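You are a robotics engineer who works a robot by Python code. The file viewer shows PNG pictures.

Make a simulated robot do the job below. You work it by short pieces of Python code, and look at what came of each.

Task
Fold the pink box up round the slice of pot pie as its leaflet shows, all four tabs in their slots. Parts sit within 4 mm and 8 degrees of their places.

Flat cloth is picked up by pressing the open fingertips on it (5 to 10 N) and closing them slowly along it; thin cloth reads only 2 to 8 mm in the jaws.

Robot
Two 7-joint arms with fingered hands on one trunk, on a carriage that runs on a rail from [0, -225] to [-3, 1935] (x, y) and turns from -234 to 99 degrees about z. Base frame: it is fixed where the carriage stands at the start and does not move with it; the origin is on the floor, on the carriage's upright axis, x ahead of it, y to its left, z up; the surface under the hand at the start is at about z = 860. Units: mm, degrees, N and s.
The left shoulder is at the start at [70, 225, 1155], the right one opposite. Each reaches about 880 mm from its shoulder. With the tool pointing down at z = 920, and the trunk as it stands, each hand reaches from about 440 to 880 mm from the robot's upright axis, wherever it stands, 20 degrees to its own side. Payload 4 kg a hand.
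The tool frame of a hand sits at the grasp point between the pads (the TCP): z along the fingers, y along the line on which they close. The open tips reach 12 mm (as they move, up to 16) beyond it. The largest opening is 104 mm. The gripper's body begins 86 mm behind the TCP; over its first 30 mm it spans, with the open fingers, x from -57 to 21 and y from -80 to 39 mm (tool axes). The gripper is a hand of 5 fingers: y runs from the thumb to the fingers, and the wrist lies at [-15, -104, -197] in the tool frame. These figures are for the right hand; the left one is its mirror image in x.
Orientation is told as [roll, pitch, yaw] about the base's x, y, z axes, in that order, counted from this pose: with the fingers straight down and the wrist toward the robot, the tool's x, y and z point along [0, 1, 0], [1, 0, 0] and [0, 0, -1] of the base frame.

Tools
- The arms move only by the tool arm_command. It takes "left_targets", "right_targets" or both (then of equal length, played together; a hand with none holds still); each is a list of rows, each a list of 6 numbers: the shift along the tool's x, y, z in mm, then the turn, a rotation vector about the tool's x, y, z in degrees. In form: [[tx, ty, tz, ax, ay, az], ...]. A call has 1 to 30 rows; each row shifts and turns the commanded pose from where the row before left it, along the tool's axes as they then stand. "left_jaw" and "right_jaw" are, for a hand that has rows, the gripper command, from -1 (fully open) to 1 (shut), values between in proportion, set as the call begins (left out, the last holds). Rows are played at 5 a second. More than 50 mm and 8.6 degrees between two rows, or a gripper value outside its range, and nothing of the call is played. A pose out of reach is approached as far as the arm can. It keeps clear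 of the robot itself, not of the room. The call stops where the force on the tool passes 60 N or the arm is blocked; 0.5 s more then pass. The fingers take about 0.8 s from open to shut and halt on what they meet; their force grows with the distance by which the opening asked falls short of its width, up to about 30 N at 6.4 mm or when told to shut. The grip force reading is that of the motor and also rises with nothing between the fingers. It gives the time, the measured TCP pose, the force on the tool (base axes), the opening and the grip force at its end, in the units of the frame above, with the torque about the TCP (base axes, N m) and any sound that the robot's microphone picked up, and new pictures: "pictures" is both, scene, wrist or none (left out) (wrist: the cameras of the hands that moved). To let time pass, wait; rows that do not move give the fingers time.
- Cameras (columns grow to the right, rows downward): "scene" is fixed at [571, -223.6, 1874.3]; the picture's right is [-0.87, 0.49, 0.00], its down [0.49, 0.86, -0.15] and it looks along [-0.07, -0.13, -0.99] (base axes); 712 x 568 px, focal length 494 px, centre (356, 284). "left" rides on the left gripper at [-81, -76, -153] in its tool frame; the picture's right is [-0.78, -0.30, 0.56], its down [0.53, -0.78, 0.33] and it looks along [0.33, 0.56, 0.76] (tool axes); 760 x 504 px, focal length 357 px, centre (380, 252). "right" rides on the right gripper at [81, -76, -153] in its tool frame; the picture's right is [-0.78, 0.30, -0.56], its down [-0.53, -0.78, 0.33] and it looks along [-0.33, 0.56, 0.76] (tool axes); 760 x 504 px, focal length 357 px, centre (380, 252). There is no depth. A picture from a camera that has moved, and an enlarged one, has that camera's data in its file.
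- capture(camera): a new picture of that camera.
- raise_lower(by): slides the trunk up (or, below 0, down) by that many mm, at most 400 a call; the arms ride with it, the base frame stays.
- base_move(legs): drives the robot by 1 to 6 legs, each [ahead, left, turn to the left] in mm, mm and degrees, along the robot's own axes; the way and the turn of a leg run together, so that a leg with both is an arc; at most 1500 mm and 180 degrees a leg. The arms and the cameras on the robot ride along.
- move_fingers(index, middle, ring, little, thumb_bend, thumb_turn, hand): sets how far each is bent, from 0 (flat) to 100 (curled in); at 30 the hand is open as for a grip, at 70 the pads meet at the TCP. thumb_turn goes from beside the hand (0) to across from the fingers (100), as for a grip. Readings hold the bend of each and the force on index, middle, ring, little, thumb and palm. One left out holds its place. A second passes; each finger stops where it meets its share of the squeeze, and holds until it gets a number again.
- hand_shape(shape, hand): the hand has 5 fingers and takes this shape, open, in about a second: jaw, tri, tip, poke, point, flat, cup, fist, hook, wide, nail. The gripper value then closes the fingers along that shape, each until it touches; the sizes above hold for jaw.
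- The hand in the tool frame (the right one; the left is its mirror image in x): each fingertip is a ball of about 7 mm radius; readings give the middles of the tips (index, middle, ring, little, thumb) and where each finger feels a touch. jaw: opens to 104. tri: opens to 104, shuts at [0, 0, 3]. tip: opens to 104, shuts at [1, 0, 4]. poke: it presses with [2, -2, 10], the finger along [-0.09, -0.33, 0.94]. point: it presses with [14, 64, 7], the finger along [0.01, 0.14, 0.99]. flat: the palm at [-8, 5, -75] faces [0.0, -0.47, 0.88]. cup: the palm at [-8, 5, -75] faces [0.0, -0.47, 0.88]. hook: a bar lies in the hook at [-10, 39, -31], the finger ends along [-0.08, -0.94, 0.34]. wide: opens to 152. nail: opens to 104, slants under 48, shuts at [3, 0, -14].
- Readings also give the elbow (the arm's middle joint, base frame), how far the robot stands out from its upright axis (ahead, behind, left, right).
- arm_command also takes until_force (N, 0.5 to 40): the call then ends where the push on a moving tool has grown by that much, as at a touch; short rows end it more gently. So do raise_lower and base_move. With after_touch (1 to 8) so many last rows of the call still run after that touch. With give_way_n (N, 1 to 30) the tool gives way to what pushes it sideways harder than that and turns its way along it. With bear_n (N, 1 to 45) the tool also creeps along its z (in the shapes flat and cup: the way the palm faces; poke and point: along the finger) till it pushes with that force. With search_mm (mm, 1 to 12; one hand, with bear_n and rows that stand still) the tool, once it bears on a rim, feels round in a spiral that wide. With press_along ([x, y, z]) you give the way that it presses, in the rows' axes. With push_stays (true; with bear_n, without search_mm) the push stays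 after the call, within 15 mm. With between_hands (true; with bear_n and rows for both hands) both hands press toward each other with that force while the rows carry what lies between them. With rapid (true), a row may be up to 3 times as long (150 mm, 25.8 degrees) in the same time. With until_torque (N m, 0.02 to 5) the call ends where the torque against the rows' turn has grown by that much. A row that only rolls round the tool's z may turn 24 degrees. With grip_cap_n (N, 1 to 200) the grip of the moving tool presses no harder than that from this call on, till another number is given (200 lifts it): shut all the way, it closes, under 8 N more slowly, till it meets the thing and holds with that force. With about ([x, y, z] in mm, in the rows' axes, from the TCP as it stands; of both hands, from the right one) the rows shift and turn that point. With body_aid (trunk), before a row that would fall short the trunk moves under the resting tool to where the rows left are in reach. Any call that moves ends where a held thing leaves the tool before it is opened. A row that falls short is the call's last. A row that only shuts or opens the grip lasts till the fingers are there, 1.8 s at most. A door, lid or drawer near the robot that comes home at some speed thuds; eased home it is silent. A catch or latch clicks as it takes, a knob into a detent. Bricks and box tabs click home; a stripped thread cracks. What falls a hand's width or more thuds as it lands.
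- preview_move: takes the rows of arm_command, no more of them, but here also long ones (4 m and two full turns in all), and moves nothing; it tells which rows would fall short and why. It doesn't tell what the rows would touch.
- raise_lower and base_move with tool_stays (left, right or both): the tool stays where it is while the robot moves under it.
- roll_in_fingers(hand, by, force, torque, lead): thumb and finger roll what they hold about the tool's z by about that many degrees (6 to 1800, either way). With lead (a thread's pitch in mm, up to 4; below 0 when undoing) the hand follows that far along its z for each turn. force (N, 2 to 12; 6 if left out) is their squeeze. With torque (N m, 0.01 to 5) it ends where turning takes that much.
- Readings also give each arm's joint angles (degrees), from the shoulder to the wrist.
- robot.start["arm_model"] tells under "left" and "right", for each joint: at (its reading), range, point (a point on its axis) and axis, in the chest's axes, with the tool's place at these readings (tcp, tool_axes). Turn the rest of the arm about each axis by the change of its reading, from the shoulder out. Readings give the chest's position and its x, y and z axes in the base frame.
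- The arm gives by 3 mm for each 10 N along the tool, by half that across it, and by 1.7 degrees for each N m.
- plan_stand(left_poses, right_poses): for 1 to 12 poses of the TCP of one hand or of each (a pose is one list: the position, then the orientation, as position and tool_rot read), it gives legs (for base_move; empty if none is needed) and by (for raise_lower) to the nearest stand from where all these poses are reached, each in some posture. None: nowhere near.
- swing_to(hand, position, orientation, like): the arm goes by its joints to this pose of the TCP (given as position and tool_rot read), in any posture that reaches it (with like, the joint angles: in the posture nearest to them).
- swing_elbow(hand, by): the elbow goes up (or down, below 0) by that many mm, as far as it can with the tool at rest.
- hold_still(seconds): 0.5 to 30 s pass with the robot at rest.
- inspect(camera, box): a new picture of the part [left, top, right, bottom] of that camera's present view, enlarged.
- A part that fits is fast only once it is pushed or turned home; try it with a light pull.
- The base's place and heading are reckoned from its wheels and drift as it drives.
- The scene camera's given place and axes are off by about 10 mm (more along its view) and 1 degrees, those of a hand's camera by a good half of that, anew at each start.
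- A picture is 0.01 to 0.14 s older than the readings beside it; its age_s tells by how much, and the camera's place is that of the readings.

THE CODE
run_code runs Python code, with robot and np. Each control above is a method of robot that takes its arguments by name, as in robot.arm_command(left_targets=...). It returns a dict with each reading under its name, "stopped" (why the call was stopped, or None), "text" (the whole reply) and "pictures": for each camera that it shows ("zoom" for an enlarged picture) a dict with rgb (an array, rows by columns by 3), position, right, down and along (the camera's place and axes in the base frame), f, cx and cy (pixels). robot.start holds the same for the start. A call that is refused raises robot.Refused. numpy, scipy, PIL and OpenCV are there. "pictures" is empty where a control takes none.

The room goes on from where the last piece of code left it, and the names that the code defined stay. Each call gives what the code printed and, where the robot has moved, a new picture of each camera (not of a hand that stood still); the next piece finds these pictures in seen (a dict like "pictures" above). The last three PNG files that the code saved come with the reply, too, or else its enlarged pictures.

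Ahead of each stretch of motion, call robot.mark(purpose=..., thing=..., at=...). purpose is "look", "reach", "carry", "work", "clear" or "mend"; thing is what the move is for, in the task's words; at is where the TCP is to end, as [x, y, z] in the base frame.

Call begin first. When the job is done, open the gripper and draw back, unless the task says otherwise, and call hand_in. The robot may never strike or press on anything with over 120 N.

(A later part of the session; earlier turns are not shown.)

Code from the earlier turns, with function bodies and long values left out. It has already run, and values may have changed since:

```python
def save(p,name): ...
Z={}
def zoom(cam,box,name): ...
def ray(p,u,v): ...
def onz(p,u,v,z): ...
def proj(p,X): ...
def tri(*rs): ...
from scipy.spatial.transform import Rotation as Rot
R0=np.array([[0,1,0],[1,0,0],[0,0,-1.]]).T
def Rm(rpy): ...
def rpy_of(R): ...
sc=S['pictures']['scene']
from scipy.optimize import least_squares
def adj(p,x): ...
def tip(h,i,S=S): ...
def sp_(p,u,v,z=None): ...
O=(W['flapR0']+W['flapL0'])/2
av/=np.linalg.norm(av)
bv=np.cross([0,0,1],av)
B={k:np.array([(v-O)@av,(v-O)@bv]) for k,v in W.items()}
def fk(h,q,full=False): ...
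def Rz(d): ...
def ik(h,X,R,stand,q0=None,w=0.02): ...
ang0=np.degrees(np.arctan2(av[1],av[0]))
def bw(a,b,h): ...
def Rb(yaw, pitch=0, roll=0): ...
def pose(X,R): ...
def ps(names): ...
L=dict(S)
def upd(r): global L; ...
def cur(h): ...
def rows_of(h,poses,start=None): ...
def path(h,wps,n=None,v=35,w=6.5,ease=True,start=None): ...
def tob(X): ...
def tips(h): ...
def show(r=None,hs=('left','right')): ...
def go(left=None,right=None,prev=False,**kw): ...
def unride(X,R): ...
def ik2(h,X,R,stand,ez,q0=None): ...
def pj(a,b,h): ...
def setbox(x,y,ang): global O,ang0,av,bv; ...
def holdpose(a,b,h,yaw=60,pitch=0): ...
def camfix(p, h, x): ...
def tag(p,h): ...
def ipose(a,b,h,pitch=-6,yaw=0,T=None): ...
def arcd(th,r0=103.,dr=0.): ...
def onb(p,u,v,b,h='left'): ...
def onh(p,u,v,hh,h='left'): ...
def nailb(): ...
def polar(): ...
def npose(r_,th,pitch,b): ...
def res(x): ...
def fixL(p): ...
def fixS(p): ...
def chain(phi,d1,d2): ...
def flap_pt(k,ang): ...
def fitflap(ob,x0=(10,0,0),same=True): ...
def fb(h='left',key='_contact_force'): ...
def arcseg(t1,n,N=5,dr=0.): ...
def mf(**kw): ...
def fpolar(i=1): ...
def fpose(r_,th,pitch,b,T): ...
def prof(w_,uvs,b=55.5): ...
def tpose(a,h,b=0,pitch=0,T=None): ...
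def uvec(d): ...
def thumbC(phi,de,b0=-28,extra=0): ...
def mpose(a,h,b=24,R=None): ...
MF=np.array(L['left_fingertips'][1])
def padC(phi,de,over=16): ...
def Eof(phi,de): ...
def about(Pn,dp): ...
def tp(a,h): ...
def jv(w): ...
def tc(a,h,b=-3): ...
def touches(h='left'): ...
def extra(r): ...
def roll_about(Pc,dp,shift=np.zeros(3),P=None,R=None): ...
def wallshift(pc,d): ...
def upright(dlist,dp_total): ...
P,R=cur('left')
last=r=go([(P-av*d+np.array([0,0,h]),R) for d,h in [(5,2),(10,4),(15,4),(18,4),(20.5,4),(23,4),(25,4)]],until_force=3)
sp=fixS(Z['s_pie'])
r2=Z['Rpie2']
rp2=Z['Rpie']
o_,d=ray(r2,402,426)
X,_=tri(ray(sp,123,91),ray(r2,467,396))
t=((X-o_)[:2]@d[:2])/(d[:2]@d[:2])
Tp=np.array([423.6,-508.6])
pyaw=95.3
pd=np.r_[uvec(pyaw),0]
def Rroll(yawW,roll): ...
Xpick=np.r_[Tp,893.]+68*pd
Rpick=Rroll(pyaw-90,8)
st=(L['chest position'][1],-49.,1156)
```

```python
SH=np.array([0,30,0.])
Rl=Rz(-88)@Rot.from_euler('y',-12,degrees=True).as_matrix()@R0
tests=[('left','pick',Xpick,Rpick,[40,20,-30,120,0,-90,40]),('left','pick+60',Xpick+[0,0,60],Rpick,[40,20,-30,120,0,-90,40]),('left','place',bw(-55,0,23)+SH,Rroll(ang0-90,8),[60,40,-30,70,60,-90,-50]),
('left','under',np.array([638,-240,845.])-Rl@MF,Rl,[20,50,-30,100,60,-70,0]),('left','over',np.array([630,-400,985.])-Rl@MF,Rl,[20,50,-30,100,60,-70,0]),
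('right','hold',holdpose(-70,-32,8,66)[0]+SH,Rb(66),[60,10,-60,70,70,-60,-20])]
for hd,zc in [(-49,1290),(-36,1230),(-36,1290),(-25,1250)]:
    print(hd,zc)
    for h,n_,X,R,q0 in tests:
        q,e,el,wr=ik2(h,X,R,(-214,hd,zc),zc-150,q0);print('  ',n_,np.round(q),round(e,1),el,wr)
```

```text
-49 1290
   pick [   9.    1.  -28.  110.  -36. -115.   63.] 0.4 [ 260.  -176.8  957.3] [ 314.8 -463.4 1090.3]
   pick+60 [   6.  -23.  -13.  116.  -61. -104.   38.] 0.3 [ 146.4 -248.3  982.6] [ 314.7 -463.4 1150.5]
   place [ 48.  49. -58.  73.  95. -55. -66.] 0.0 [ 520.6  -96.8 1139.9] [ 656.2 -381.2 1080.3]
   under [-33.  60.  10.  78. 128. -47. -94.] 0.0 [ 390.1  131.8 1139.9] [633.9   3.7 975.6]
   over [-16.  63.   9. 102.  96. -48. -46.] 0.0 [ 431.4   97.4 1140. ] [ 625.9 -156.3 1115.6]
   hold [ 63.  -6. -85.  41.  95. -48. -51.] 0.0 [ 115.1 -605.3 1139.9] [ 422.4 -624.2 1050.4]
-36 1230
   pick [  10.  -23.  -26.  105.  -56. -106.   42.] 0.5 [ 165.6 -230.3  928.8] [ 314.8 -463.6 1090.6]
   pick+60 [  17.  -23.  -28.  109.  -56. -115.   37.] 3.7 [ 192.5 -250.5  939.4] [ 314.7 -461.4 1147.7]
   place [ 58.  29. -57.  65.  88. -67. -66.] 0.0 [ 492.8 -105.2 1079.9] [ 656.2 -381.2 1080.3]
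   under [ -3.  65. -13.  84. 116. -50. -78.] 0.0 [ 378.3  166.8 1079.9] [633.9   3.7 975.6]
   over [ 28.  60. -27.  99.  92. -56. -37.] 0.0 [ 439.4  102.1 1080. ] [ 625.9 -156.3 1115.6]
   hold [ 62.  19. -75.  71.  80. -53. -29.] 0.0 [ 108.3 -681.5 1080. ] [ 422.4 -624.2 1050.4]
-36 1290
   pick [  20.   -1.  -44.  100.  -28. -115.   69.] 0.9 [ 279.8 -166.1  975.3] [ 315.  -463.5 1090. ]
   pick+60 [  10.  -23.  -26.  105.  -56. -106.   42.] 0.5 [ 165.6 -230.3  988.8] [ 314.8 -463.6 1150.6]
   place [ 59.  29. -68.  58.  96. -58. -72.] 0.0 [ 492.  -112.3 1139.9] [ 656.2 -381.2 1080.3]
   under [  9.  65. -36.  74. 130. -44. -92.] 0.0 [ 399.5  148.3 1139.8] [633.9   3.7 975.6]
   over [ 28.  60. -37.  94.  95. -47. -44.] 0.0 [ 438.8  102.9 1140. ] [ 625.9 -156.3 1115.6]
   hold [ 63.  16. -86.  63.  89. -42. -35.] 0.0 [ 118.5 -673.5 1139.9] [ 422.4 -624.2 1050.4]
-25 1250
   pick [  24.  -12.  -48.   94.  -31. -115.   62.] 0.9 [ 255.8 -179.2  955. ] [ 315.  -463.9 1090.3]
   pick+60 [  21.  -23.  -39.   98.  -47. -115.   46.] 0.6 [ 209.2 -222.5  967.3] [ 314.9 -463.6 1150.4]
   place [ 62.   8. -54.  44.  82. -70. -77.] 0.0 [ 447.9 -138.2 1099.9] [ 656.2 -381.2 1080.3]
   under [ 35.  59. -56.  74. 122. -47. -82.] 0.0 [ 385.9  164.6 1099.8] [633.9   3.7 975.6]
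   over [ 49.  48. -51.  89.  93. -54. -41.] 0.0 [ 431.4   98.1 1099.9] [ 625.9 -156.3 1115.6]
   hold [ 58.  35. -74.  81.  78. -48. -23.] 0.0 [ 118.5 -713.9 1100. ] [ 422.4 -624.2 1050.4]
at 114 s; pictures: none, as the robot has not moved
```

```python
rng=np.random.default_rng(0)
def sols(h,X,R,st,n=14):
    out=[]
    for i in range(n):
        q0=np.array([rng.uniform(0,140),rng.uniform(-10,80),rng.uniform(-130,20),90,rng.uniform(-60,130),-70,rng.uniform(-90,120)])
        q,e,el,wr=ik2(h,X,R,st,st[2]+rng.uniform(-250,150),q0)
        if e<0.2: out.append((el[2],np.round(q),el))
    return sorted(out,key=lambda t:t[0])
for roll in [8,0]:
  for hd,zc in [(-49,1156),(-49,1260),(-36,1220)]:
    print(roll,hd,zc)
    for s in sols('left',Xpick,Rroll(pyaw-90,roll),(-214,hd,zc))[::2]: print('   ',s[1],s[2])
```

```text
8 -49 1156
    [  91.   32. -103.  120.   67. -113.  139.] [ 534.5 -238.9 1155.3]
    [  93.   31. -106.  120.   68. -111.  140.] [ 533.4 -241.3 1166.1]
    [ 104.   28. -117.  120.   75. -101.  143.] [ 521.2 -255.2 1220.3]
    [ 114.   21. -129.  120.   81.  -89.  146.] [ 494.1 -273.7 1276.7]
8 -49 1260
    [   3.  -23.  -12.  113.  -60. -100.   41.] [ 136.5 -236.3  950.2]
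    [  86.   27. -118.  113.   60. -100.  145.] [ 522.6 -264.1 1231.6]
    [ 100.   18. -134.  113.   69.  -85.  152.] [ 497.6 -305.7 1301.5]
    [ 109.    7. -146.  113.   78.  -71.  156.] [ 452.  -345.2 1355. ]
8 -36 1220
    [  84.   14. -107.  106.   58. -106.  132.] [ 496.1 -214.5 1180.3]
    [ 100.    7. -124.  106.   72.  -89.  140.] [ 475.1 -250.9 1269.3]
    [ 119.  -12. -145.  106.   91.  -61.  144.] [ 382.4 -312.7 1365.3]
0 -49 1156
    [  12.  -23.  -15.  126.  -60. -112.   32.] [ 166.6 -272.4  855.9]
    [ 103.   31. -117.  126.   68.  -99.  149.] [ 530.6 -235.7 1213. ]
    [ 107.   29. -121.  126.   70.  -95.  151.] [ 522.6 -243.  1236.4]
0 -49 1260
    [ -1. -23. -11. 119. -55. -94.  44.] [ 122.3 -219.6  948.3]
    [ -1. -23. -11. 119. -55. -94.  44.] [ 122.3 -219.7  948.3]
    [  88.   29. -121.  119.   54.  -96.  152.] [ 528.5 -252.3 1239.7]
0 -36 1220
    [  66.   20.  -89.  112.   37. -115.  125.] [ 488.9 -168.  1090. ]
    [  67.   20.  -89.  112.   38. -115.  125.] [ 489.3 -168.4 1091.2]
    [  91.   16. -114.  112.   58.  -97.  142.] [ 501.1 -209.  1215.6]
    [  95.   13. -119.  112.   61.  -92.  145.] [ 495.6 -219.7 1240.2]
at 114 s; pictures: none, as the robot has not moved
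```

```python
P,R=cur('left')
robot.mark(purpose='clear',thing='back wall of the pink box',at=[float(v) for v in bw(-15,25,135)])
last=r=go(path('left',[(P+av*12+np.array([0,0,14]),R),(bw(-15,25,135),Rb(0))],n=5))
P,R=cur('right')
robot.mark(purpose='work',thing='pink box',at=[float(v) for v in P+np.array([0,31,0])])
last=r=go(right=[(P+np.array([0,d,0]),R) for d in [2,7,14,21,27,31]],bear_n=8,press_along=[0,0,1]);extra(r)
r=upd(robot.hand_shape(shape='tri',hand='left')); print(r['left_fingertips'],r['left_bend'])
zoom('right',[440,0,760,212],'R9')
```

```text
stopped: None t 115.5 {'right_still pressing with': 8, 'right_touch': [None, [-11.0, 106.0, -15.1], None, None, None], "left joints allow a turn about the tool's z of": [130.0, -120.0]}
left pos [662.6, -506.4, 997.4] box [-14.9  24.9 137.4] rot [0.1, 0.0, -29.6] F [-0.5, -0.2, -1.1] T [-0.01, -0.03, -0.03] w 44.0 g 0.0 ff [0.0, 0.0, 0.0, 0.0, 0.0, 0.0]
    elbow [542.0, -156.0, 1054.8] q [63.7, 43.3, -43.7, 92.4, 40.2, -93.6, 47.8] chest z 1155.9
    tips(box) [[13.8, 19.1, 133.5], [14.1, 35.5, 134.6], [14.5, 52.8, 137.7], [15.9, 67.1, 150.0], [-45.3, 25.5, 134.7]]
stopped: None t 117.2 {'right_touch': [None, [-15.4, 107.4, -17.1], None, None, None], "right joints allow a turn about the tool's z of": [90.0, -50.0]}
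right pos [490.3, -507.5, 842.6] box [-164.1  -61.4  -17.4] rot [-0.1, -1.6, 27.8] F [0.0, -3.6, 7.1] T [0.38, -0.75, -0.39] w 0.0 g 0.2 ff [0.1, 7.4, 0.1, 0.0, 0.0, 0.0]
    elbow [88.7, -631.3, 1002.3] q [62.3, -0.1, -69.7, 70.8, 66.5, -60.5, -15.6] chest z 1155.4
    tips(box) [[-123.5, 25.6, 10.7], [-93.7, 20.6, 5.8], [-84.8, 4.2, 8.5], [-79.6, -29.3, 17.5], [-168.1, 5.9, 30.9]]
{}
[[-8.9, 58.1, 2.9], [9.3, 58.7, 5.1], [25.0, -6.5, -53.6], [36.9, -7.9, -58.3], [-0.2, -59.9, 1.8]] [30.0, 30.0, 94.0, 93.0, 33.0, 98.0]
at 118 s; pictures: scene, right, left, R9.png
```

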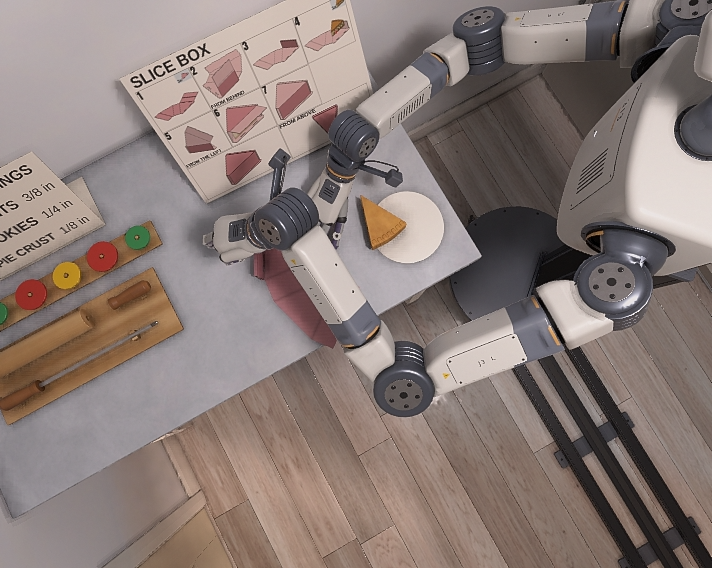

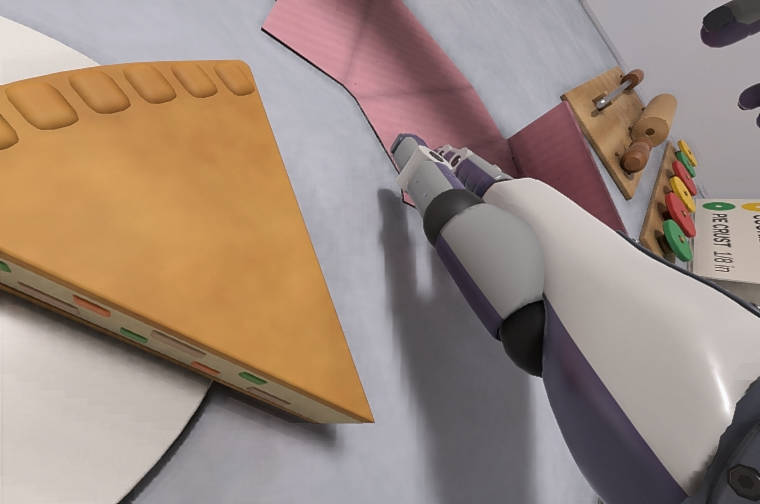

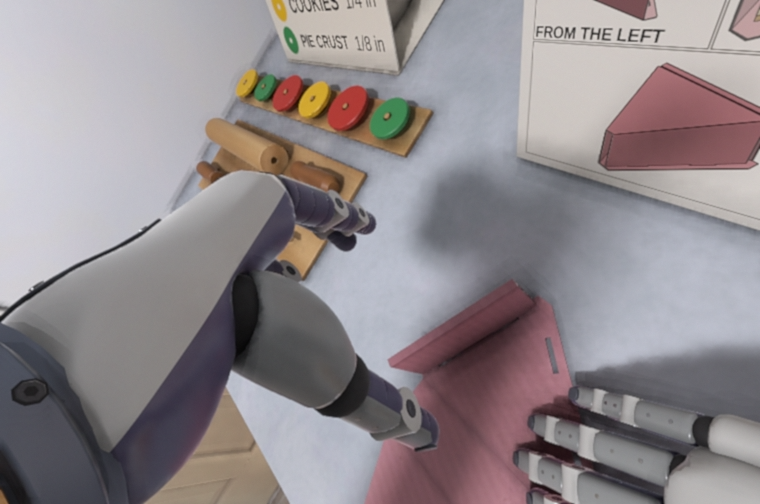

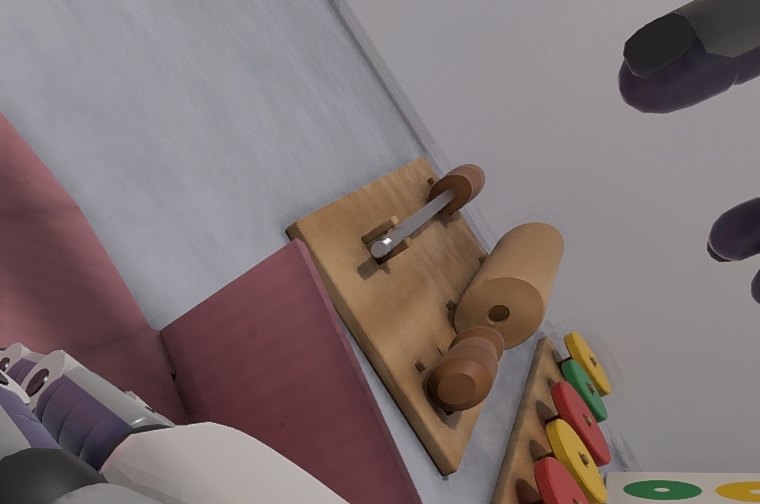

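```python
zoom('scene',[290,300,380,372],'S7');zoom('left',[370,260,610,420],'L9')
```

```text
at 118 s; pictures: S7.png, L9.png
```

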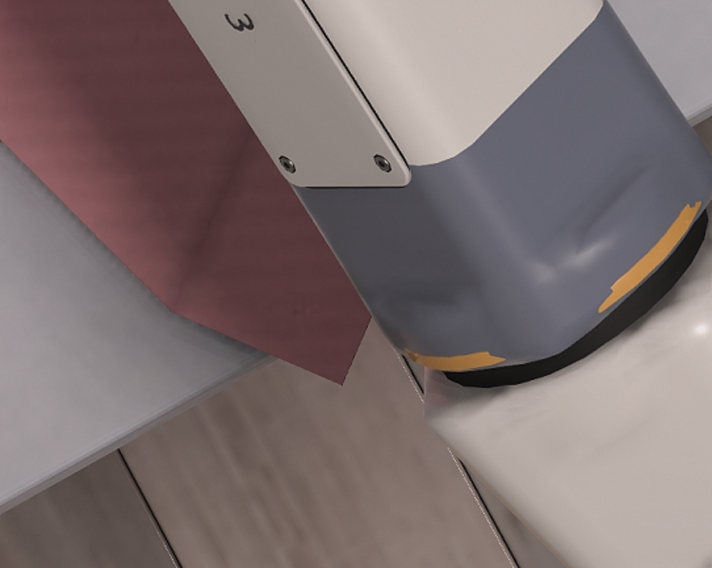

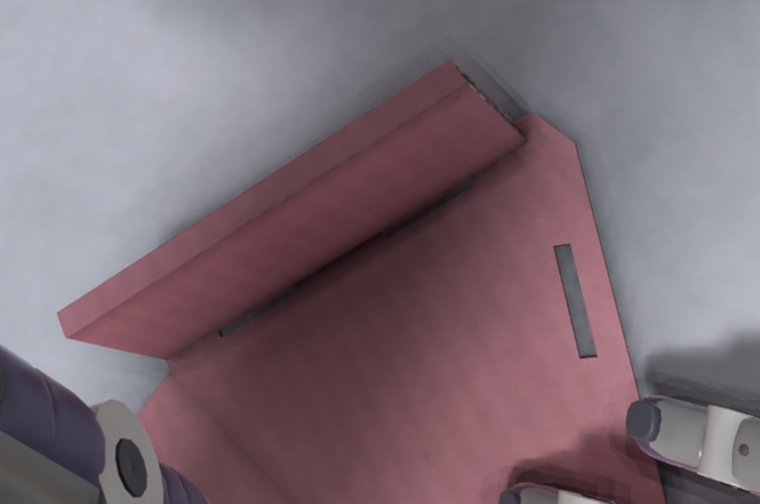

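```python
def fitbox(ob,apply=True):
    def res(x):
        r=[];c,s=np.cos(np.radians(x[2])),np.sin(np.radians(x[2]))
        for k,p,u,v in ob:
            a,b=B[k];r+=list(onz(p,u,v,861.5)[:2]-[x[0]+c*a-s*b,x[1]+s*a+c*b])
        return r
    o=least_squares(res,[O[0],O[1],ang0]);print('box',np.round(o.x,2),np.round(o.fun,1))
    if apply: setbox(*o.x)
p=fixL(Z['L9']);q=fixS(Z['S7'])
fitbox([('hingeR',p,535,112),('baseC',p,575,144),('s3a',p,570,243),('s3b',p,554,246),('s3c',p,597,355),('sideB',p,168,373),('cwEB',q,342,385),('cwB',q,172,311)])
print(onz(q,342,385,861),onz(q,275,357,860),onz(q,0,508,860),onz(q,0,497,860))
for uv in [(451,60),(467,84),(57,313),(67,336)]: print(onh(p,*uv,51))
```

```text
box [ 666.6 -511.5  -26.5] [-0.4  0.1  0.8 -0.5 -0.   0.1 -0.3 -0.2  0.1 -0.3 -0.6  0.3  0.4 -0.2
 -0.   0.7]
[ 627.9 -260.8  861. ] [ 639.9 -275.9  860. ] [ 721.6 -276.6  860. ] [ 720.3 -279.1  860. ]
[ -1.7 -52.   51. ]
[ -7.9 -51.9  51. ]
[-1.1 57.5 51. ]
[-7.2 57.2 51. ]
at 118 s; pictures: none, as the robot has not moved
```

```python
P,R=cur('right')
last=r=go(right=[(P+np.array([0,d,0]),R) for d in [3,7,10]],bear_n=8,press_along=[0,0,1])
P,R=cur('right')
park=(np.array([195,-635,1020.]),Rm([0,0,20]))
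pr=path('right',[(P+np.array([-3,-6,25]),R),(P+np.array([-40,-25,95]),R),park],n=11)
pr+= [pr[-1]]*4
Rpick=Rroll(pyaw-90,7)
pl=path('left',[(np.array([520,-455,990.]),Rroll(-10,3)),(Xpick+[0,0,62],Rpick)],n=11)
pl=[cur('left')]*4+pl
def keyp(h,X,R):
    s=1 if h=='right' else -1
    return [X+R@np.array([s*a,b,c]) for a,b,c in [(81,-76,-153),(-15,-104,-197),(-15,-50,-130),(-10,20,-70),(0,100 if h=='right' else 55,-10),(40,50,-45) if h=='right' else (0,-55,0)]]
print([int(min(np.linalg.norm(a-b) for a in keyp('left',*l) for b in keyp('right',*r_))) for l,r_ in zip(pl,pr)])
r=go(pl+path('left',[(Xpick,Rpick)],n=3,start=pl[-1]),pr+[pr[-1]]*3,prev=True)
```

```text
stopped: None t 119.2 {'right_touch': [None, [-12.0, 105.2, -15.2], None, None, None], "right joints allow a turn about the tool's z of": [90.0, -50.0]}
right pos [491.6, -496.2, 842.8] box [-163.5  -64.3  -17.2] rot [-0.2, -1.9, 27.8] F [0.4, -3.7, 8.5] T [0.38, -0.85, -0.39] w 0.0 g 0.2 ff [0.0, 8.7, 0.0, 0.0, 0.0, 0.1]
    elbow [94.1, -626.7, 1003.0] q [61.9, -0.4, -70.0, 71.9, 65.5, -60.3, -14.0] chest z 1155.5
    tips(box) [[-118.1, 20.3, 11.4], [-92.1, 13.8, 4.9], [-80.8, -3.3, 9.3], [-77.0, -38.3, 17.7], [-163.9, 3.0, 31.3]]
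[124, 96, 85, 98, 110, 120, 138, 150, 158, 175, 178, 159, 138, 116, 106]
every row is in reach
left fingertips at the last pose, as now bent (base frame): [[476.0, -444.0, 889.0], [476.0, -426.0, 890.0], [409.0, -424.0, 951.0], [407.0, -414.0, 959.0], [359.0, -446.0, 892.0]]
right fingertips at the last pose, as now bent (base frame): [[288.0, -589.0, 1048.0], [305.0, -609.0, 1042.0], [304.0, -630.0, 1047.0], [290.0, -660.0, 1057.0], [240.0, -577.0, 1072.0]]
at 119 s; pictures: scene, right
```

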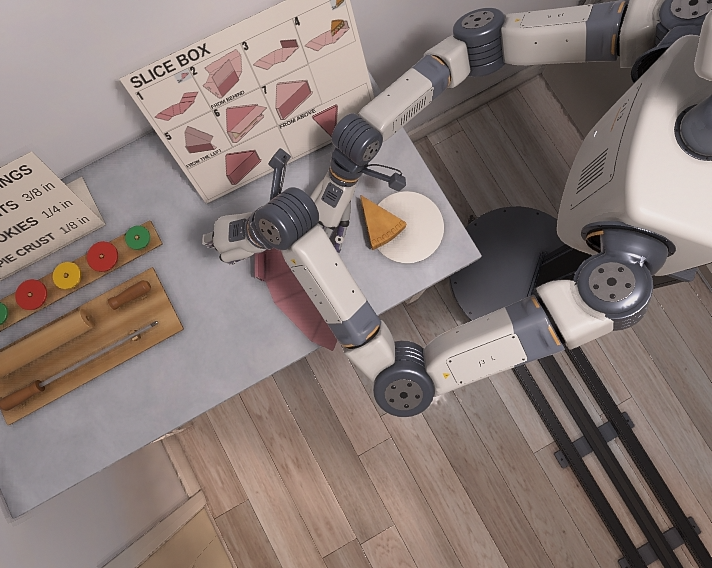

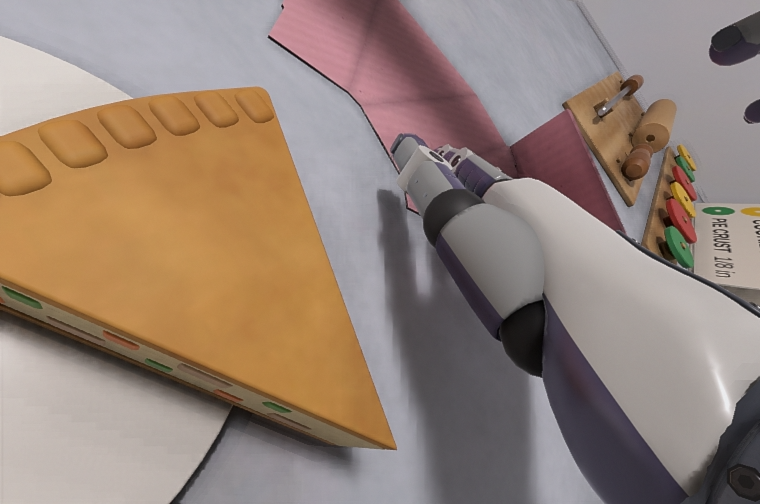

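```python
robot.mark(purpose='reach',thing='slice of pot pie',at=[float(v) for v in Xpick])
last=r=go(pl,pr,left_jaw=jv(94)); print(r['left_fingertips'])
zoom('left',[380,250,760,504],'L9');zoom('scene',[235,205,375,365],'S7')
```

```text
stopped: None t 122.7 {"left joints allow a turn about the tool's z of": [290.0, -40.0], "right joints allow a turn about the tool's z of": [190.0, -170.0]}
left pos [417.8, -441.9, 955.6] box [-253.7  -48.6   95.6] rot [7.1, 0.1, 5.2] F [0.1, 0.1, 0.7] T [0.0, 0.03, 0.01] w 94.3 g 0.1 ff [0.0, 0.0, 0.0, 0.1, 0.0, 0.0]
    elbow [535.7, -234.5, 1200.8] q [99.4, 33.0, -100.7, 122.5, 75.5, -114.1, 138.0] chest z 1156.7
    tips(box) [[-203.7, -26.9, 90.6], [-212.1, -12.7, 91.6], [-268.6, -37.4, 153.3], [-276.0, -27.7, 160.4], [-300.8, -77.1, 92.8]]
right pos [201.3, -634.7, 1027.4] box [-361.6 -317.7  167.4] rot [0.1, 1.9, 20.6] F [0.4, -0.5, 0.4] T [0.01, -0.03, 0.02] w 0.0 g 0.0 ff [0.1, 0.1, 0.0, 0.0, 0.0, 0.0]
    elbow [-162.7, -744.2, 1071.1] q [66.2, 47.4, -47.0, 119.8, 90.1, -84.1, -3.5] chest z 1156.7
    tips(box) [[-304.8, -238.3, 189.7], [-280.8, -247.5, 182.8], [-270.8, -266.5, 187.2], [-272.5, -299.7, 197.4], [-351.3, -248.8, 212.4]]
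[[-8.4, 54.0, 3.9], [8.1, 54.3, 4.9], [24.3, -6.9, -55.1], [37.2, -8.1, -60.7], [0.1, -55.0, 2.9]]
at 123 s; pictures: scene, right, left, L9.png, S7.png
```

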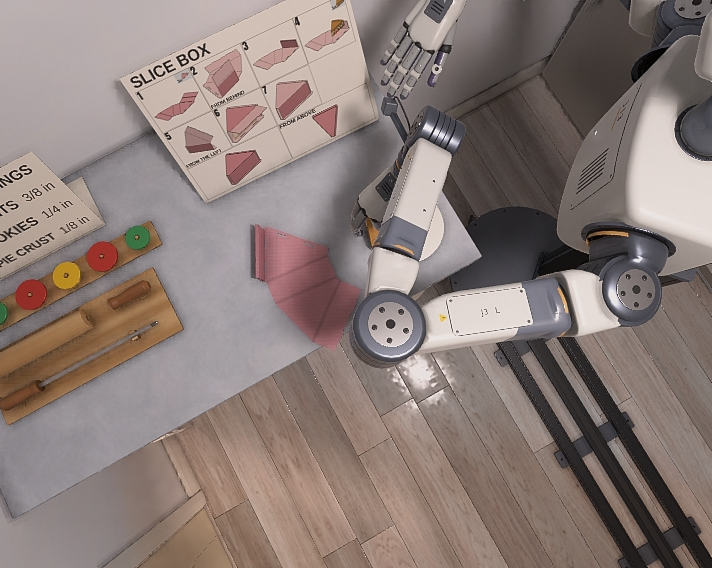

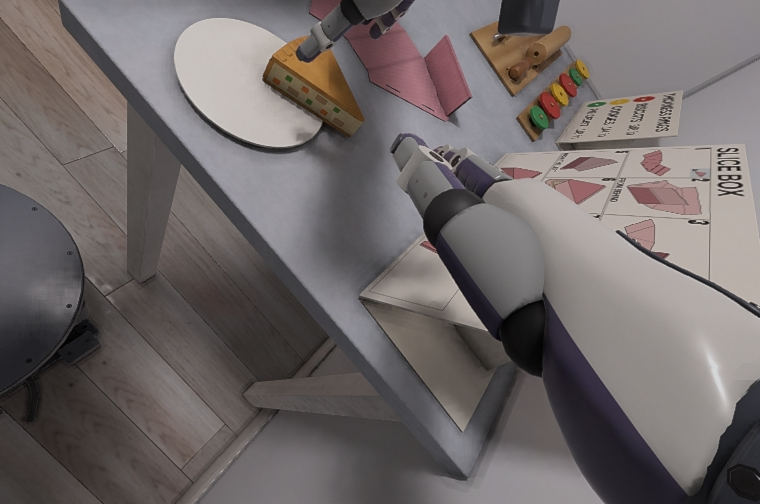

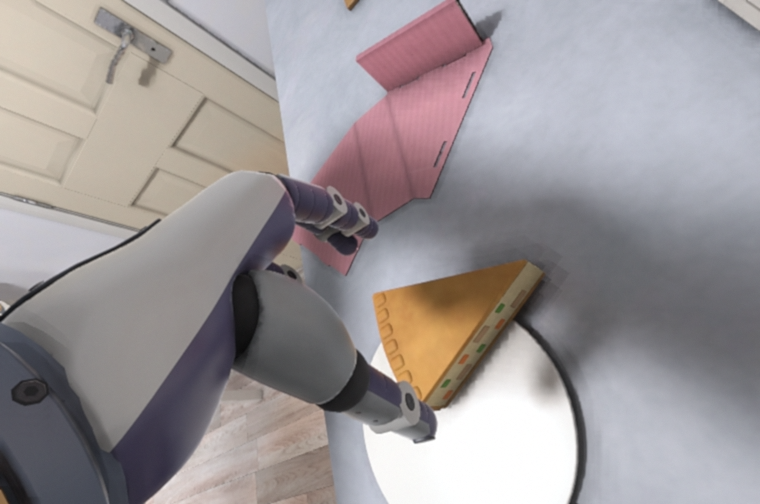

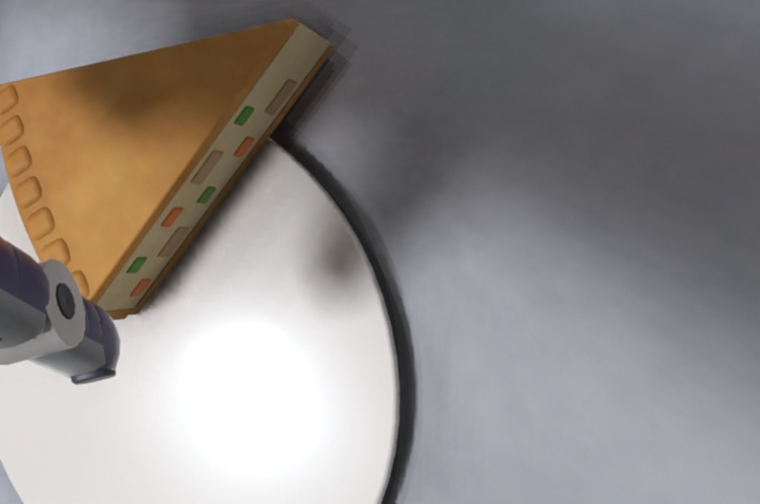

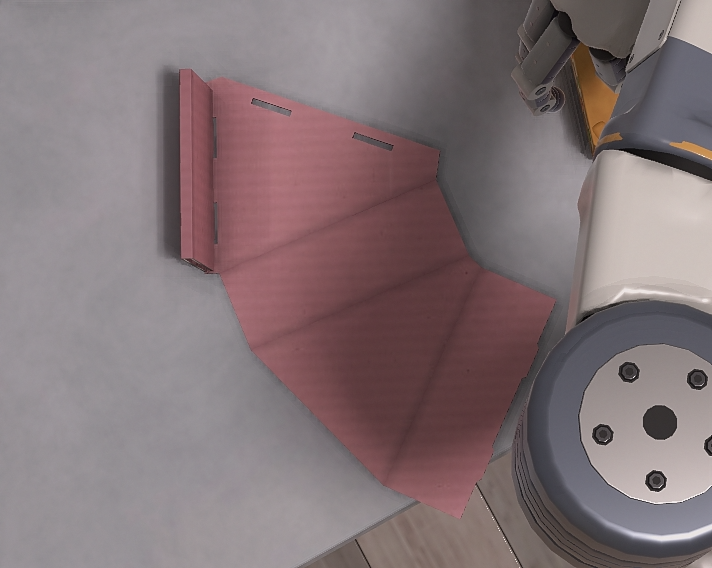

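```python
q=fixS(Z['S7']);p=fixL(Z['L9']);p0=fixL(seen['left'])
fitbox([('baseC',q,222,76),('tipR',q,440,149),('tipL',q,438,179),('sideB',q,220,273),('lidB',q,253,349),('cwB',q,386,485),('cwEB',q,461,518),('cwEF',q,555,299),('s3a',q,253,98),('s4c',q,393,146)])
print(onz(q,461,518,861))
print('pie tip',onz(p,294,19,904),onz(p,333,46,873),'cL',onz(p0,373,293,904),'cRb',onz(p,137,314,873))
print(tri(ray(p,294,19),ray(sp,123,91)))
for k,uv in {'tipR':(431,197),'tipL':(414,198),'baseC':(492,46)}.items(): print(k,tob(onz(p0,*uv,861.5)),B[k])
zoom('right',[230,0,480,160],'R9')
```

```text
box [ 665.6 -506.3  -26.6] [ 0.4 -1.2 -0.5 -0.6 -0.9  0.6  0.1 -0.3 -0.7  0.4 -0.5  1.3  0.6 -0.2
  1.1 -0.5 -0.1  0.   0.5  0.4]
[ 627.6 -255.6  861. ]
pie tip [ 423.  -508.5  904. ] [ 422.  -508.7  873. ] cL [ 456.1 -402.8  904. ] cRb [ 371. -414.  873.]
(array([ 423.4, -508.5,  903.4]), [np.float64(0.2082212974530394), np.float64(0.20822129745294204)])
tipR [-143.8  -15.7    1.5] [-142.1  -12.1]
tipL [-141.1    2.4    1.5] [-139.3    5.3]
baseC [-15.1 -65.7   1.5] [-13.  -63.5]
at 123 s; pictures: R9.png
```

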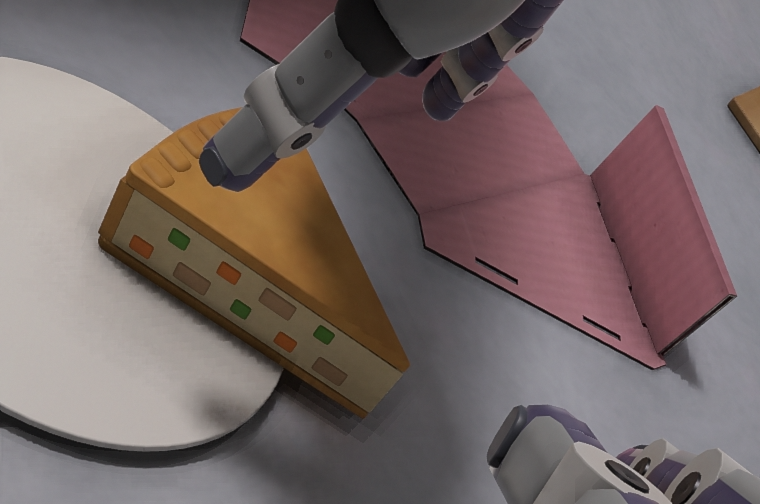

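```python
Xpick=np.r_[423.2,-508.5,893.]+68*pd
last=r=go(path('left',[(Xpick,Rpick)],n=5),left_jaw=jv(86)); print(tips('left'))
P,R=cur('left')
last=r=go([(P,R)]*7,left_jaw=1,grip_cap_n=10); print(r['left_fingertips'],r.get('left_touch'),r.get('left_mean force'))
```

```text
stopped: None t 124.8 {"left joints allow a turn about the tool's z of": [300.0, -30.0]}
left pos [417.1, -438.5, 891.7] box [-252.6  -50.4   31.7] rot [7.0, 0.1, 5.2] F [-0.4, -0.1, 0.8] T [0.03, -0.04, 0.01] w 86.4 g 0.0 ff [0.0, 0.1, 0.0, 0.0, 0.1, 0.0]
    elbow [526.4, -250.8, 1210.7] q [102.8, 29.3, -115.9, 122.0, 73.4, -101.7, 143.9] chest z 1152.3
    tips(box) [[-205.8, -31.9, 26.3], [-215.2, -16.3, 28.5], [-267.6, -39.2, 89.4], [-274.2, -30.3, 97.6], [-296.0, -76.9, 28.2]]
[[ 467.3 -442.9  886.3]
 [ 465.8 -424.7  888.5]
 [ 408.8 -421.8  949.4]
 [ 406.9 -410.8  957.6]
 [ 366.5 -442.8  888.2]]
stopped: None t 127.9 {'left_mean force': [-0.13, 0.1, -0.07], 'left_touch': [[-6.8, 27.0, 3.4], [9.6, 34.3, 3.9], None, None, [2.0, -28.6, 2.7]], 'right_mean force': [-0.01, 0.11, 0.16], "left joints allow a turn about the tool's z of": [300.0, -30.0]}
left pos [417.3, -438.5, 891.3] box [-252.5  -50.4   31.3] rot [7.0, 0.0, 5.2] F [0.2, 0.3, -0.5] T [0.02, -0.02, 0.0] w 53.9 g 10.4 ff [4.5, 4.4, 0.1, 0.1, 8.5, 0.0]
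    elbow [526.7, -253.2, 1213.0] q [102.8, 29.2, -115.9, 121.9, 73.4, -101.7, 144.0] chest z 1152.3
    tips(box) [[-222.0, -41.6, 26.0], [-224.6, -21.8, 28.4], [-265.9, -39.5, 99.3], [-272.1, -28.9, 105.5], [-281.5, -67.7, 28.2]]
[[-9.2, 30.5, 4.2], [9.2, 38.7, 4.1], [24.5, -5.7, -65.5], [37.4, -5.4, -70.2], [0.1, -33.8, 3.1]] [[-6.8, 27.0, 3.4], [9.6, 34.3, 3.9], None, None, [2.0, -28.6, 2.7]] [-0.13, 0.1, -0.07]
at 128 s; pictures: scene, left
```

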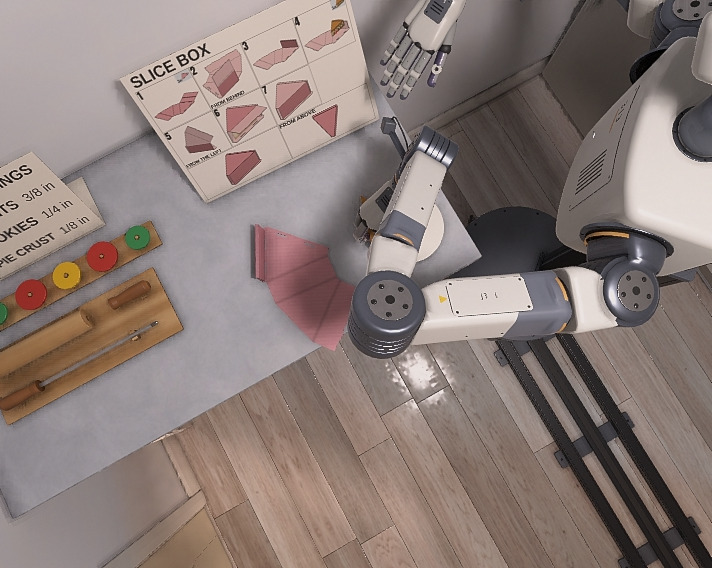

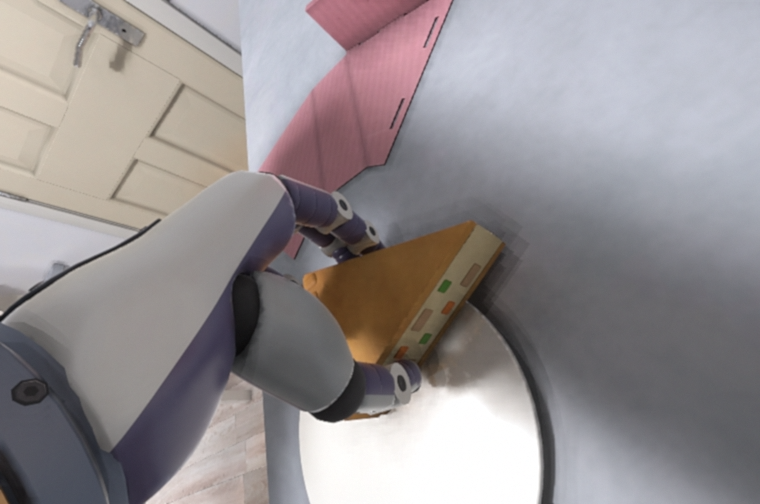

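```python
p0=fixL(seen['left']);print(onz(p0,472,221,904),onz(p0,503,241,873),onz(p0,303,275,904))
pg=fixL(zoom('left',[280,190,530,380],'Lg'));Pg,Rg=cur('left')
robot.mark(purpose='carry',thing='slice of pot pie',at=[float(v) for v in bw(-55,0,22)])
last=r=go([(Pg+[0,0,h],Rg) for h in [3,10,20,32,40]]); print(r['left_fingertips'],r.get('left_touch'))
zoom('left',[280,190,530,380],'Lg2')
```

```text
[ 426.4 -508.9  904. ] [ 426.5 -509.5  873. ] [ 459.6 -400.5  904. ]
stopped: None t 129.4 {'left_touch': [[-7.2, 26.2, 4.3], [10.1, 33.6, 3.8], None, None, [2.1, -30.0, 3.1]], "left joints allow a turn about the tool's z of": [300.0, -40.0]}
left pos [416.0, -441.4, 932.2] box [-252.3  -53.5   72.2] rot [7.0, 0.1, 5.2] F [-0.3, 0.4, -1.9] T [-0.01, 0.02, 0.01] w 54.0 g 9.5 ff [4.5, 4.2, 0.0, 0.0, 8.2, 0.0]
    elbow [519.2, -244.3, 1249.0] q [109.3, 29.2, -115.6, 122.7, 79.3, -101.5, 142.3] chest z 1156.1
    tips(box) [[-221.9, -44.8, 66.9], [-225.5, -25.1, 69.5], [-265.7, -41.7, 139.9], [-271.8, -32.0, 146.4], [-281.4, -71.4, 69.9]]
[[-9.2, 30.5, 4.2], [9.7, 37.8, 3.8], [25.2, -5.3, -65.1], [37.4, -5.4, -70.2], [-0.2, -34.1, 2.4]] [[-7.2, 26.2, 4.3], [10.1, 33.6, 3.8], None, None, [2.1, -30.0, 3.1]]
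at 129 s; pictures: scene, left, Lg.png, Lg2.png
```

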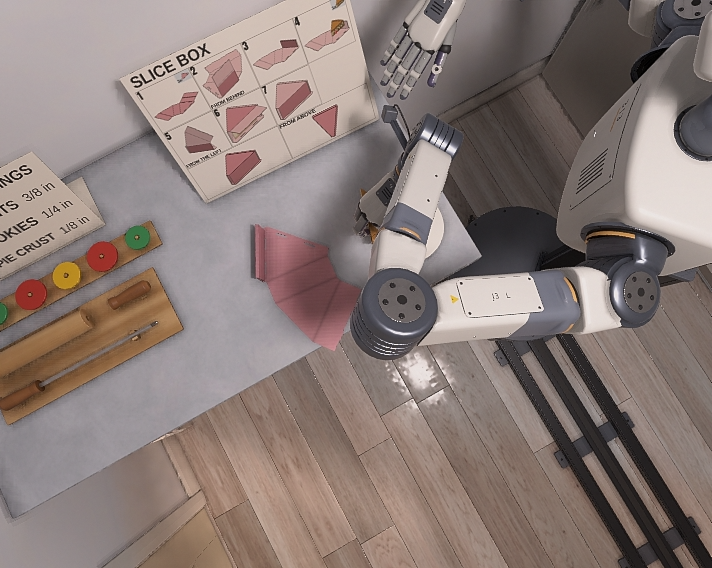

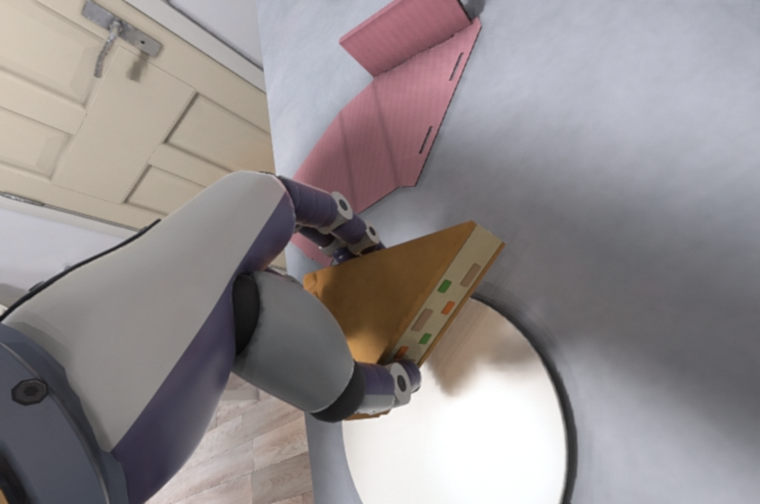

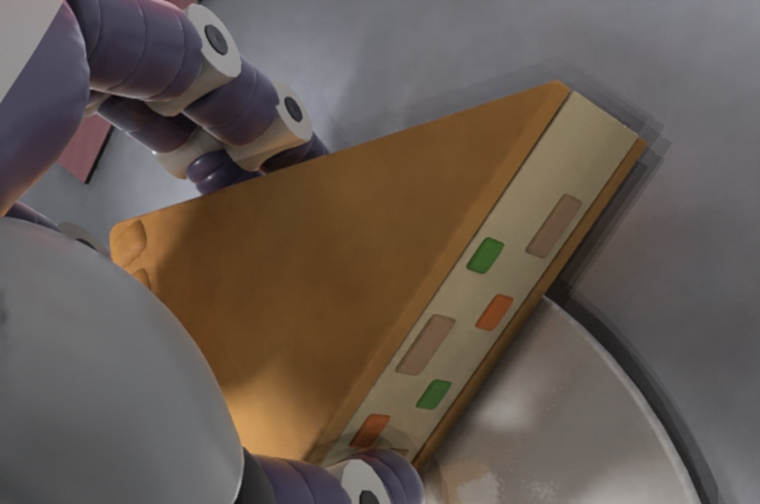

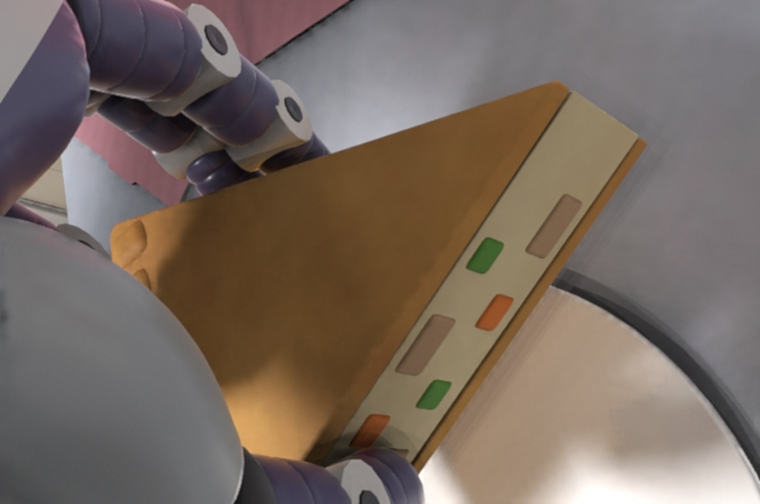

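```python
pg=fixL(Z['Lg'])
tt=onz(pg,558,81,904);tb_=onz(pg,646,143,873);e1=onz(pg,150,212,904);e2=onz(pg,415,470,873);e3=onz(pg,305,460,904)
a1=np.degrees(np.arctan2(*(e1-tt)[[1,0]]));a2=np.degrees(np.arctan2(*(e2-tb_)[[1,0]]));print(tt,tb_,a1,a2,(a1+a2)/2)
pax=(a1+a2)/2;tipw=np.r_[(tt[:2]+tb_[:2])/2,873.]
tip_t=Rg.T@(tipw-Pg);Rp_t=Rg.T@Rz(pax)
def piepose(a,b,h,dy=0):
    Rt=Rz(ang0+dy)@Rp_t.T;return bw(a,b,h)-Rt@tip_t,Rt
print(tip_t,tob(piepose(-123.5,0,1.5)[0]),rpy_of(piepose(-123.5,0,1.5)[1]))
pre=piepose(-131,0,17)
mid=(np.array([530,-455,955.]),Rroll(-62,7))
pl=path('left',[mid,pre],v=30,w=7.5);print(len(pl))
r=go(pl,prev=True)
if 'every row' in r['text']:
    last=r=go(pl); print(r['left_fingertips'])
    zoom('left',[280,170,640,410],'Lg2');zoom('right',[250,0,500,165],'R9')
```

```text
[ 426.6 -509.   904. ] [ 424.6 -509.8  873. ] 73.01733417765792 118.00055547541992 95.50894482653891
[-73.1   1.9   9.5] [-52.1   1.5  19.8] [   7.     0.  -116.9]
18
every row is in reach
left fingertips at the last pose, as now bent (base frame): [[592.0, -500.0, 892.0], [605.0, -515.0, 894.0], [631.0, -479.0, 964.0], [642.0, -484.0, 971.0], [630.0, -446.0, 893.0]]
stopped: None t 133.5 {'left_touch': [[-6.7, 25.7, 4.1], [10.7, 33.5, 3.9], None, None, [1.7, -29.9, 2.4]], "left joints allow a turn about the tool's z of": [130.0, -20.0]}
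left pos [613.4, -475.0, 896.4] box [-60.7   4.6  36.4] rot [7.2, -0.3, -117.1] F [0.3, -0.2, -2.9] T [0.02, 0.02, -0.03] w 53.1 g 9.5 ff [4.1, 4.4, 0.0, 0.1, 8.2, 0.0]
    elbow [553.2, -80.3, 1171.8] q [97.5, 58.9, -111.2, 86.2, 122.4, -45.7, -58.4] chest z 1154.9
    tips(box) [[-69.6, -25.8, 31.2], [-51.0, -33.3, 34.0], [-44.0, 8.8, 104.7], [-32.4, 10.2, 110.7], [-61.2, 38.3, 33.2]]
[[-9.2, 30.5, 4.2], [9.7, 37.8, 3.8], [25.1, -4.0, -65.7], [37.4, -5.4, -70.2], [-1.2, -33.7, 2.9]]
at 134 s; pictures: scene, left, Lg2.png, R9.png
```

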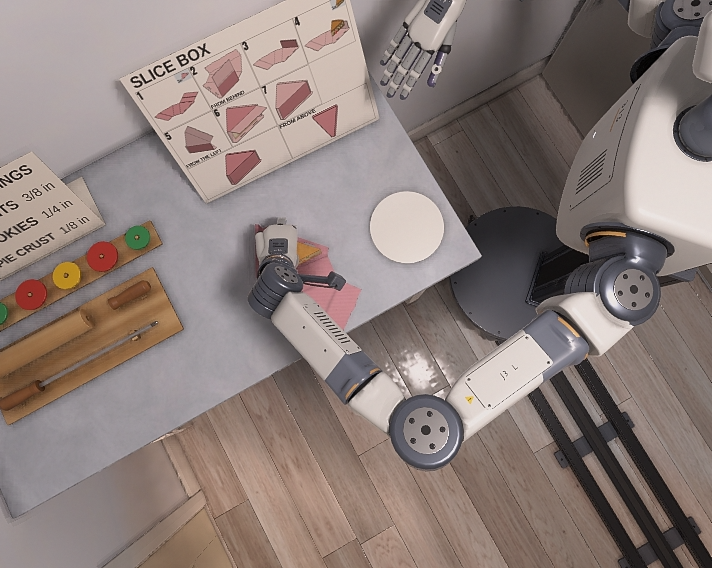

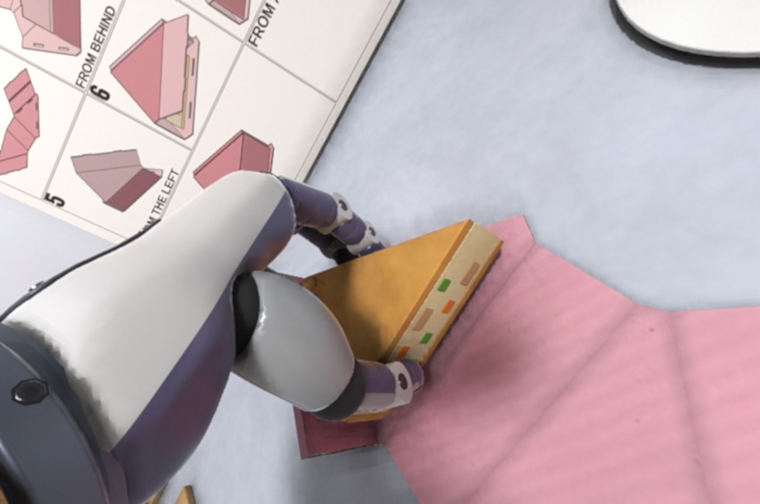

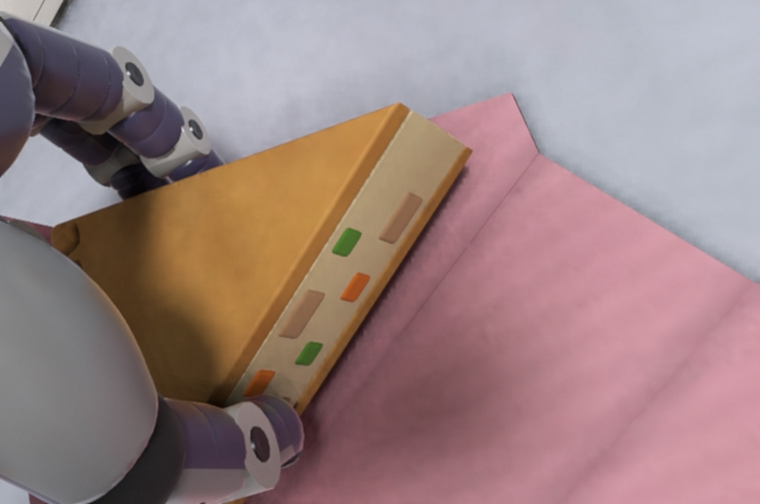

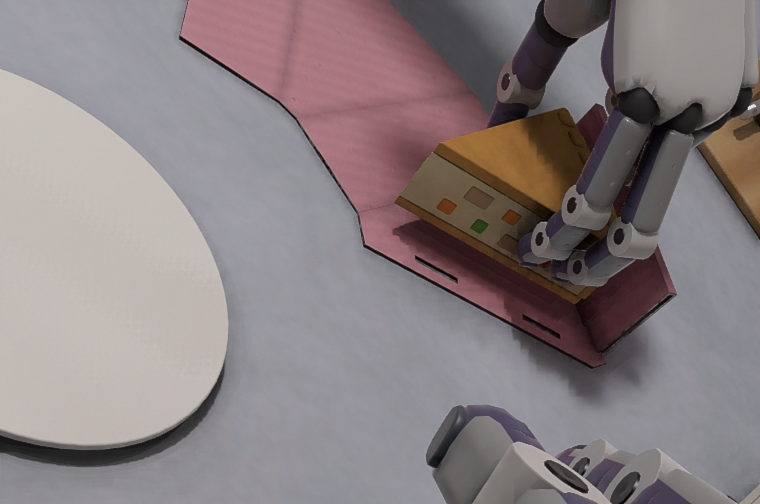

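```python
p=fixL(Z['Lg2']);p0=fixL(seen['left']);P,R=cur('left')
for k,(pp,uv) in {'tipR':(p,(513,93)),'tipL':(p,(539,153)),'sideB':(p0,(384,444)),'lidF':(p0,(635,303)),'cwF':(p0,(668,311))}.items(): print(k,tob(onz(pp,*uv,861.5)),B[k])
hb=tob(P+R@tip_t);print('tip by grip',hb)
print('tip by camera',onh(Z['Lg2'],471,151,hb[2]),onh(Z['Lg2'],401,102,hb[2]+31))
w_=Z['R9']
print('right cam',[tob(onz(w_,*uv,861.5)) for uv in [(364,243),(359,213),(594,367)]],tob(onz(w_,395,202,860+hb[2])),tob(onz(w_,577,303,860+hb[2])))
```

```text
tipR [-142.3  -12.1    1.5] [-142.1  -12.1]
tipL [-139.     5.     1.5] [-139.3    5.3]
sideB [-8.4 54.9  1.5] [-8.7 56.3]
lidF [-156.1   50.8    1.5] [-157.5   51.8]
cwF [-163.1   58.8    1.5] [-163.8   59.1]
tip by grip [-132.     3.4   17.9]
tip by camera [-129.1    2.7   17.9] [-128.7    0.8   48.9]
right cam [array([-143.9,  -11.1,    1.5]), array([-140.7,    5.5,    1.5]), array([-13.1, -64. ,   1.5])] [-133.2   -0.7   17.9] [-30.9 -40.   17.9]
at 134 s; pictures: none, as the robot has not moved
```

```python
P,R=cur('left');d=av*6.8-bv*1.5
last=r=go([(P+d*k-np.array([0,0,h]),R) for k,h in [(0.4,2),(0.85,6),(1,10),(1,13),(1,16),(1,19),(1,22)]],until_force=2.5)
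print(tob(cur('left')[0]+cur('left')[1]@tip_t))
zoom('left',[280,170,640,410],'Lg2');zoom('right',[330,40,480,140],'R9')
```

```text
stopped: stopped in row 6 (left hand): the force on the tool changed by as much as was asked; the commanded pose now lies on the row's line, as far along as the tool got t 135.2 {'left_touch': [[-6.7, 26.7, 4.2], [10.9, 33.0, 3.4], None, None, [2.6, -30.1, 2.6]], "left joints allow a turn about the tool's z of": [130.0, -20.0], 'stopped in row 6 (left hand)': "the force on the tool changed by as much as was asked; the commanded pose now lies on the row's line, as far along as the tool got"}
left pos [619.7, -480.7, 885.0] box [-52.6   2.4  25. ] rot [7.2, -0.2, -117.0] F [-0.2, -0.5, -1.5] T [0.0, 0.01, -0.01] w 53.2 g 10.2 ff [4.2, 4.5, 0.1, 0.0, 8.6, 0.0]
    elbow [556.4, -91.4, 1165.3] q [95.1, 57.6, -110.1, 83.6, 123.0, -45.4, -60.2] chest z 1154.9
    tips(box) [[-61.4, -28.1, 19.8], [-42.7, -35.5, 22.6], [-35.8, 6.5, 93.3], [-24.2, 7.8, 99.3], [-50.9, 37.9, 22.1]]
[-123.9    1.     6.5]
at 135 s; pictures: scene, left, Lg2.png, R9.png
```

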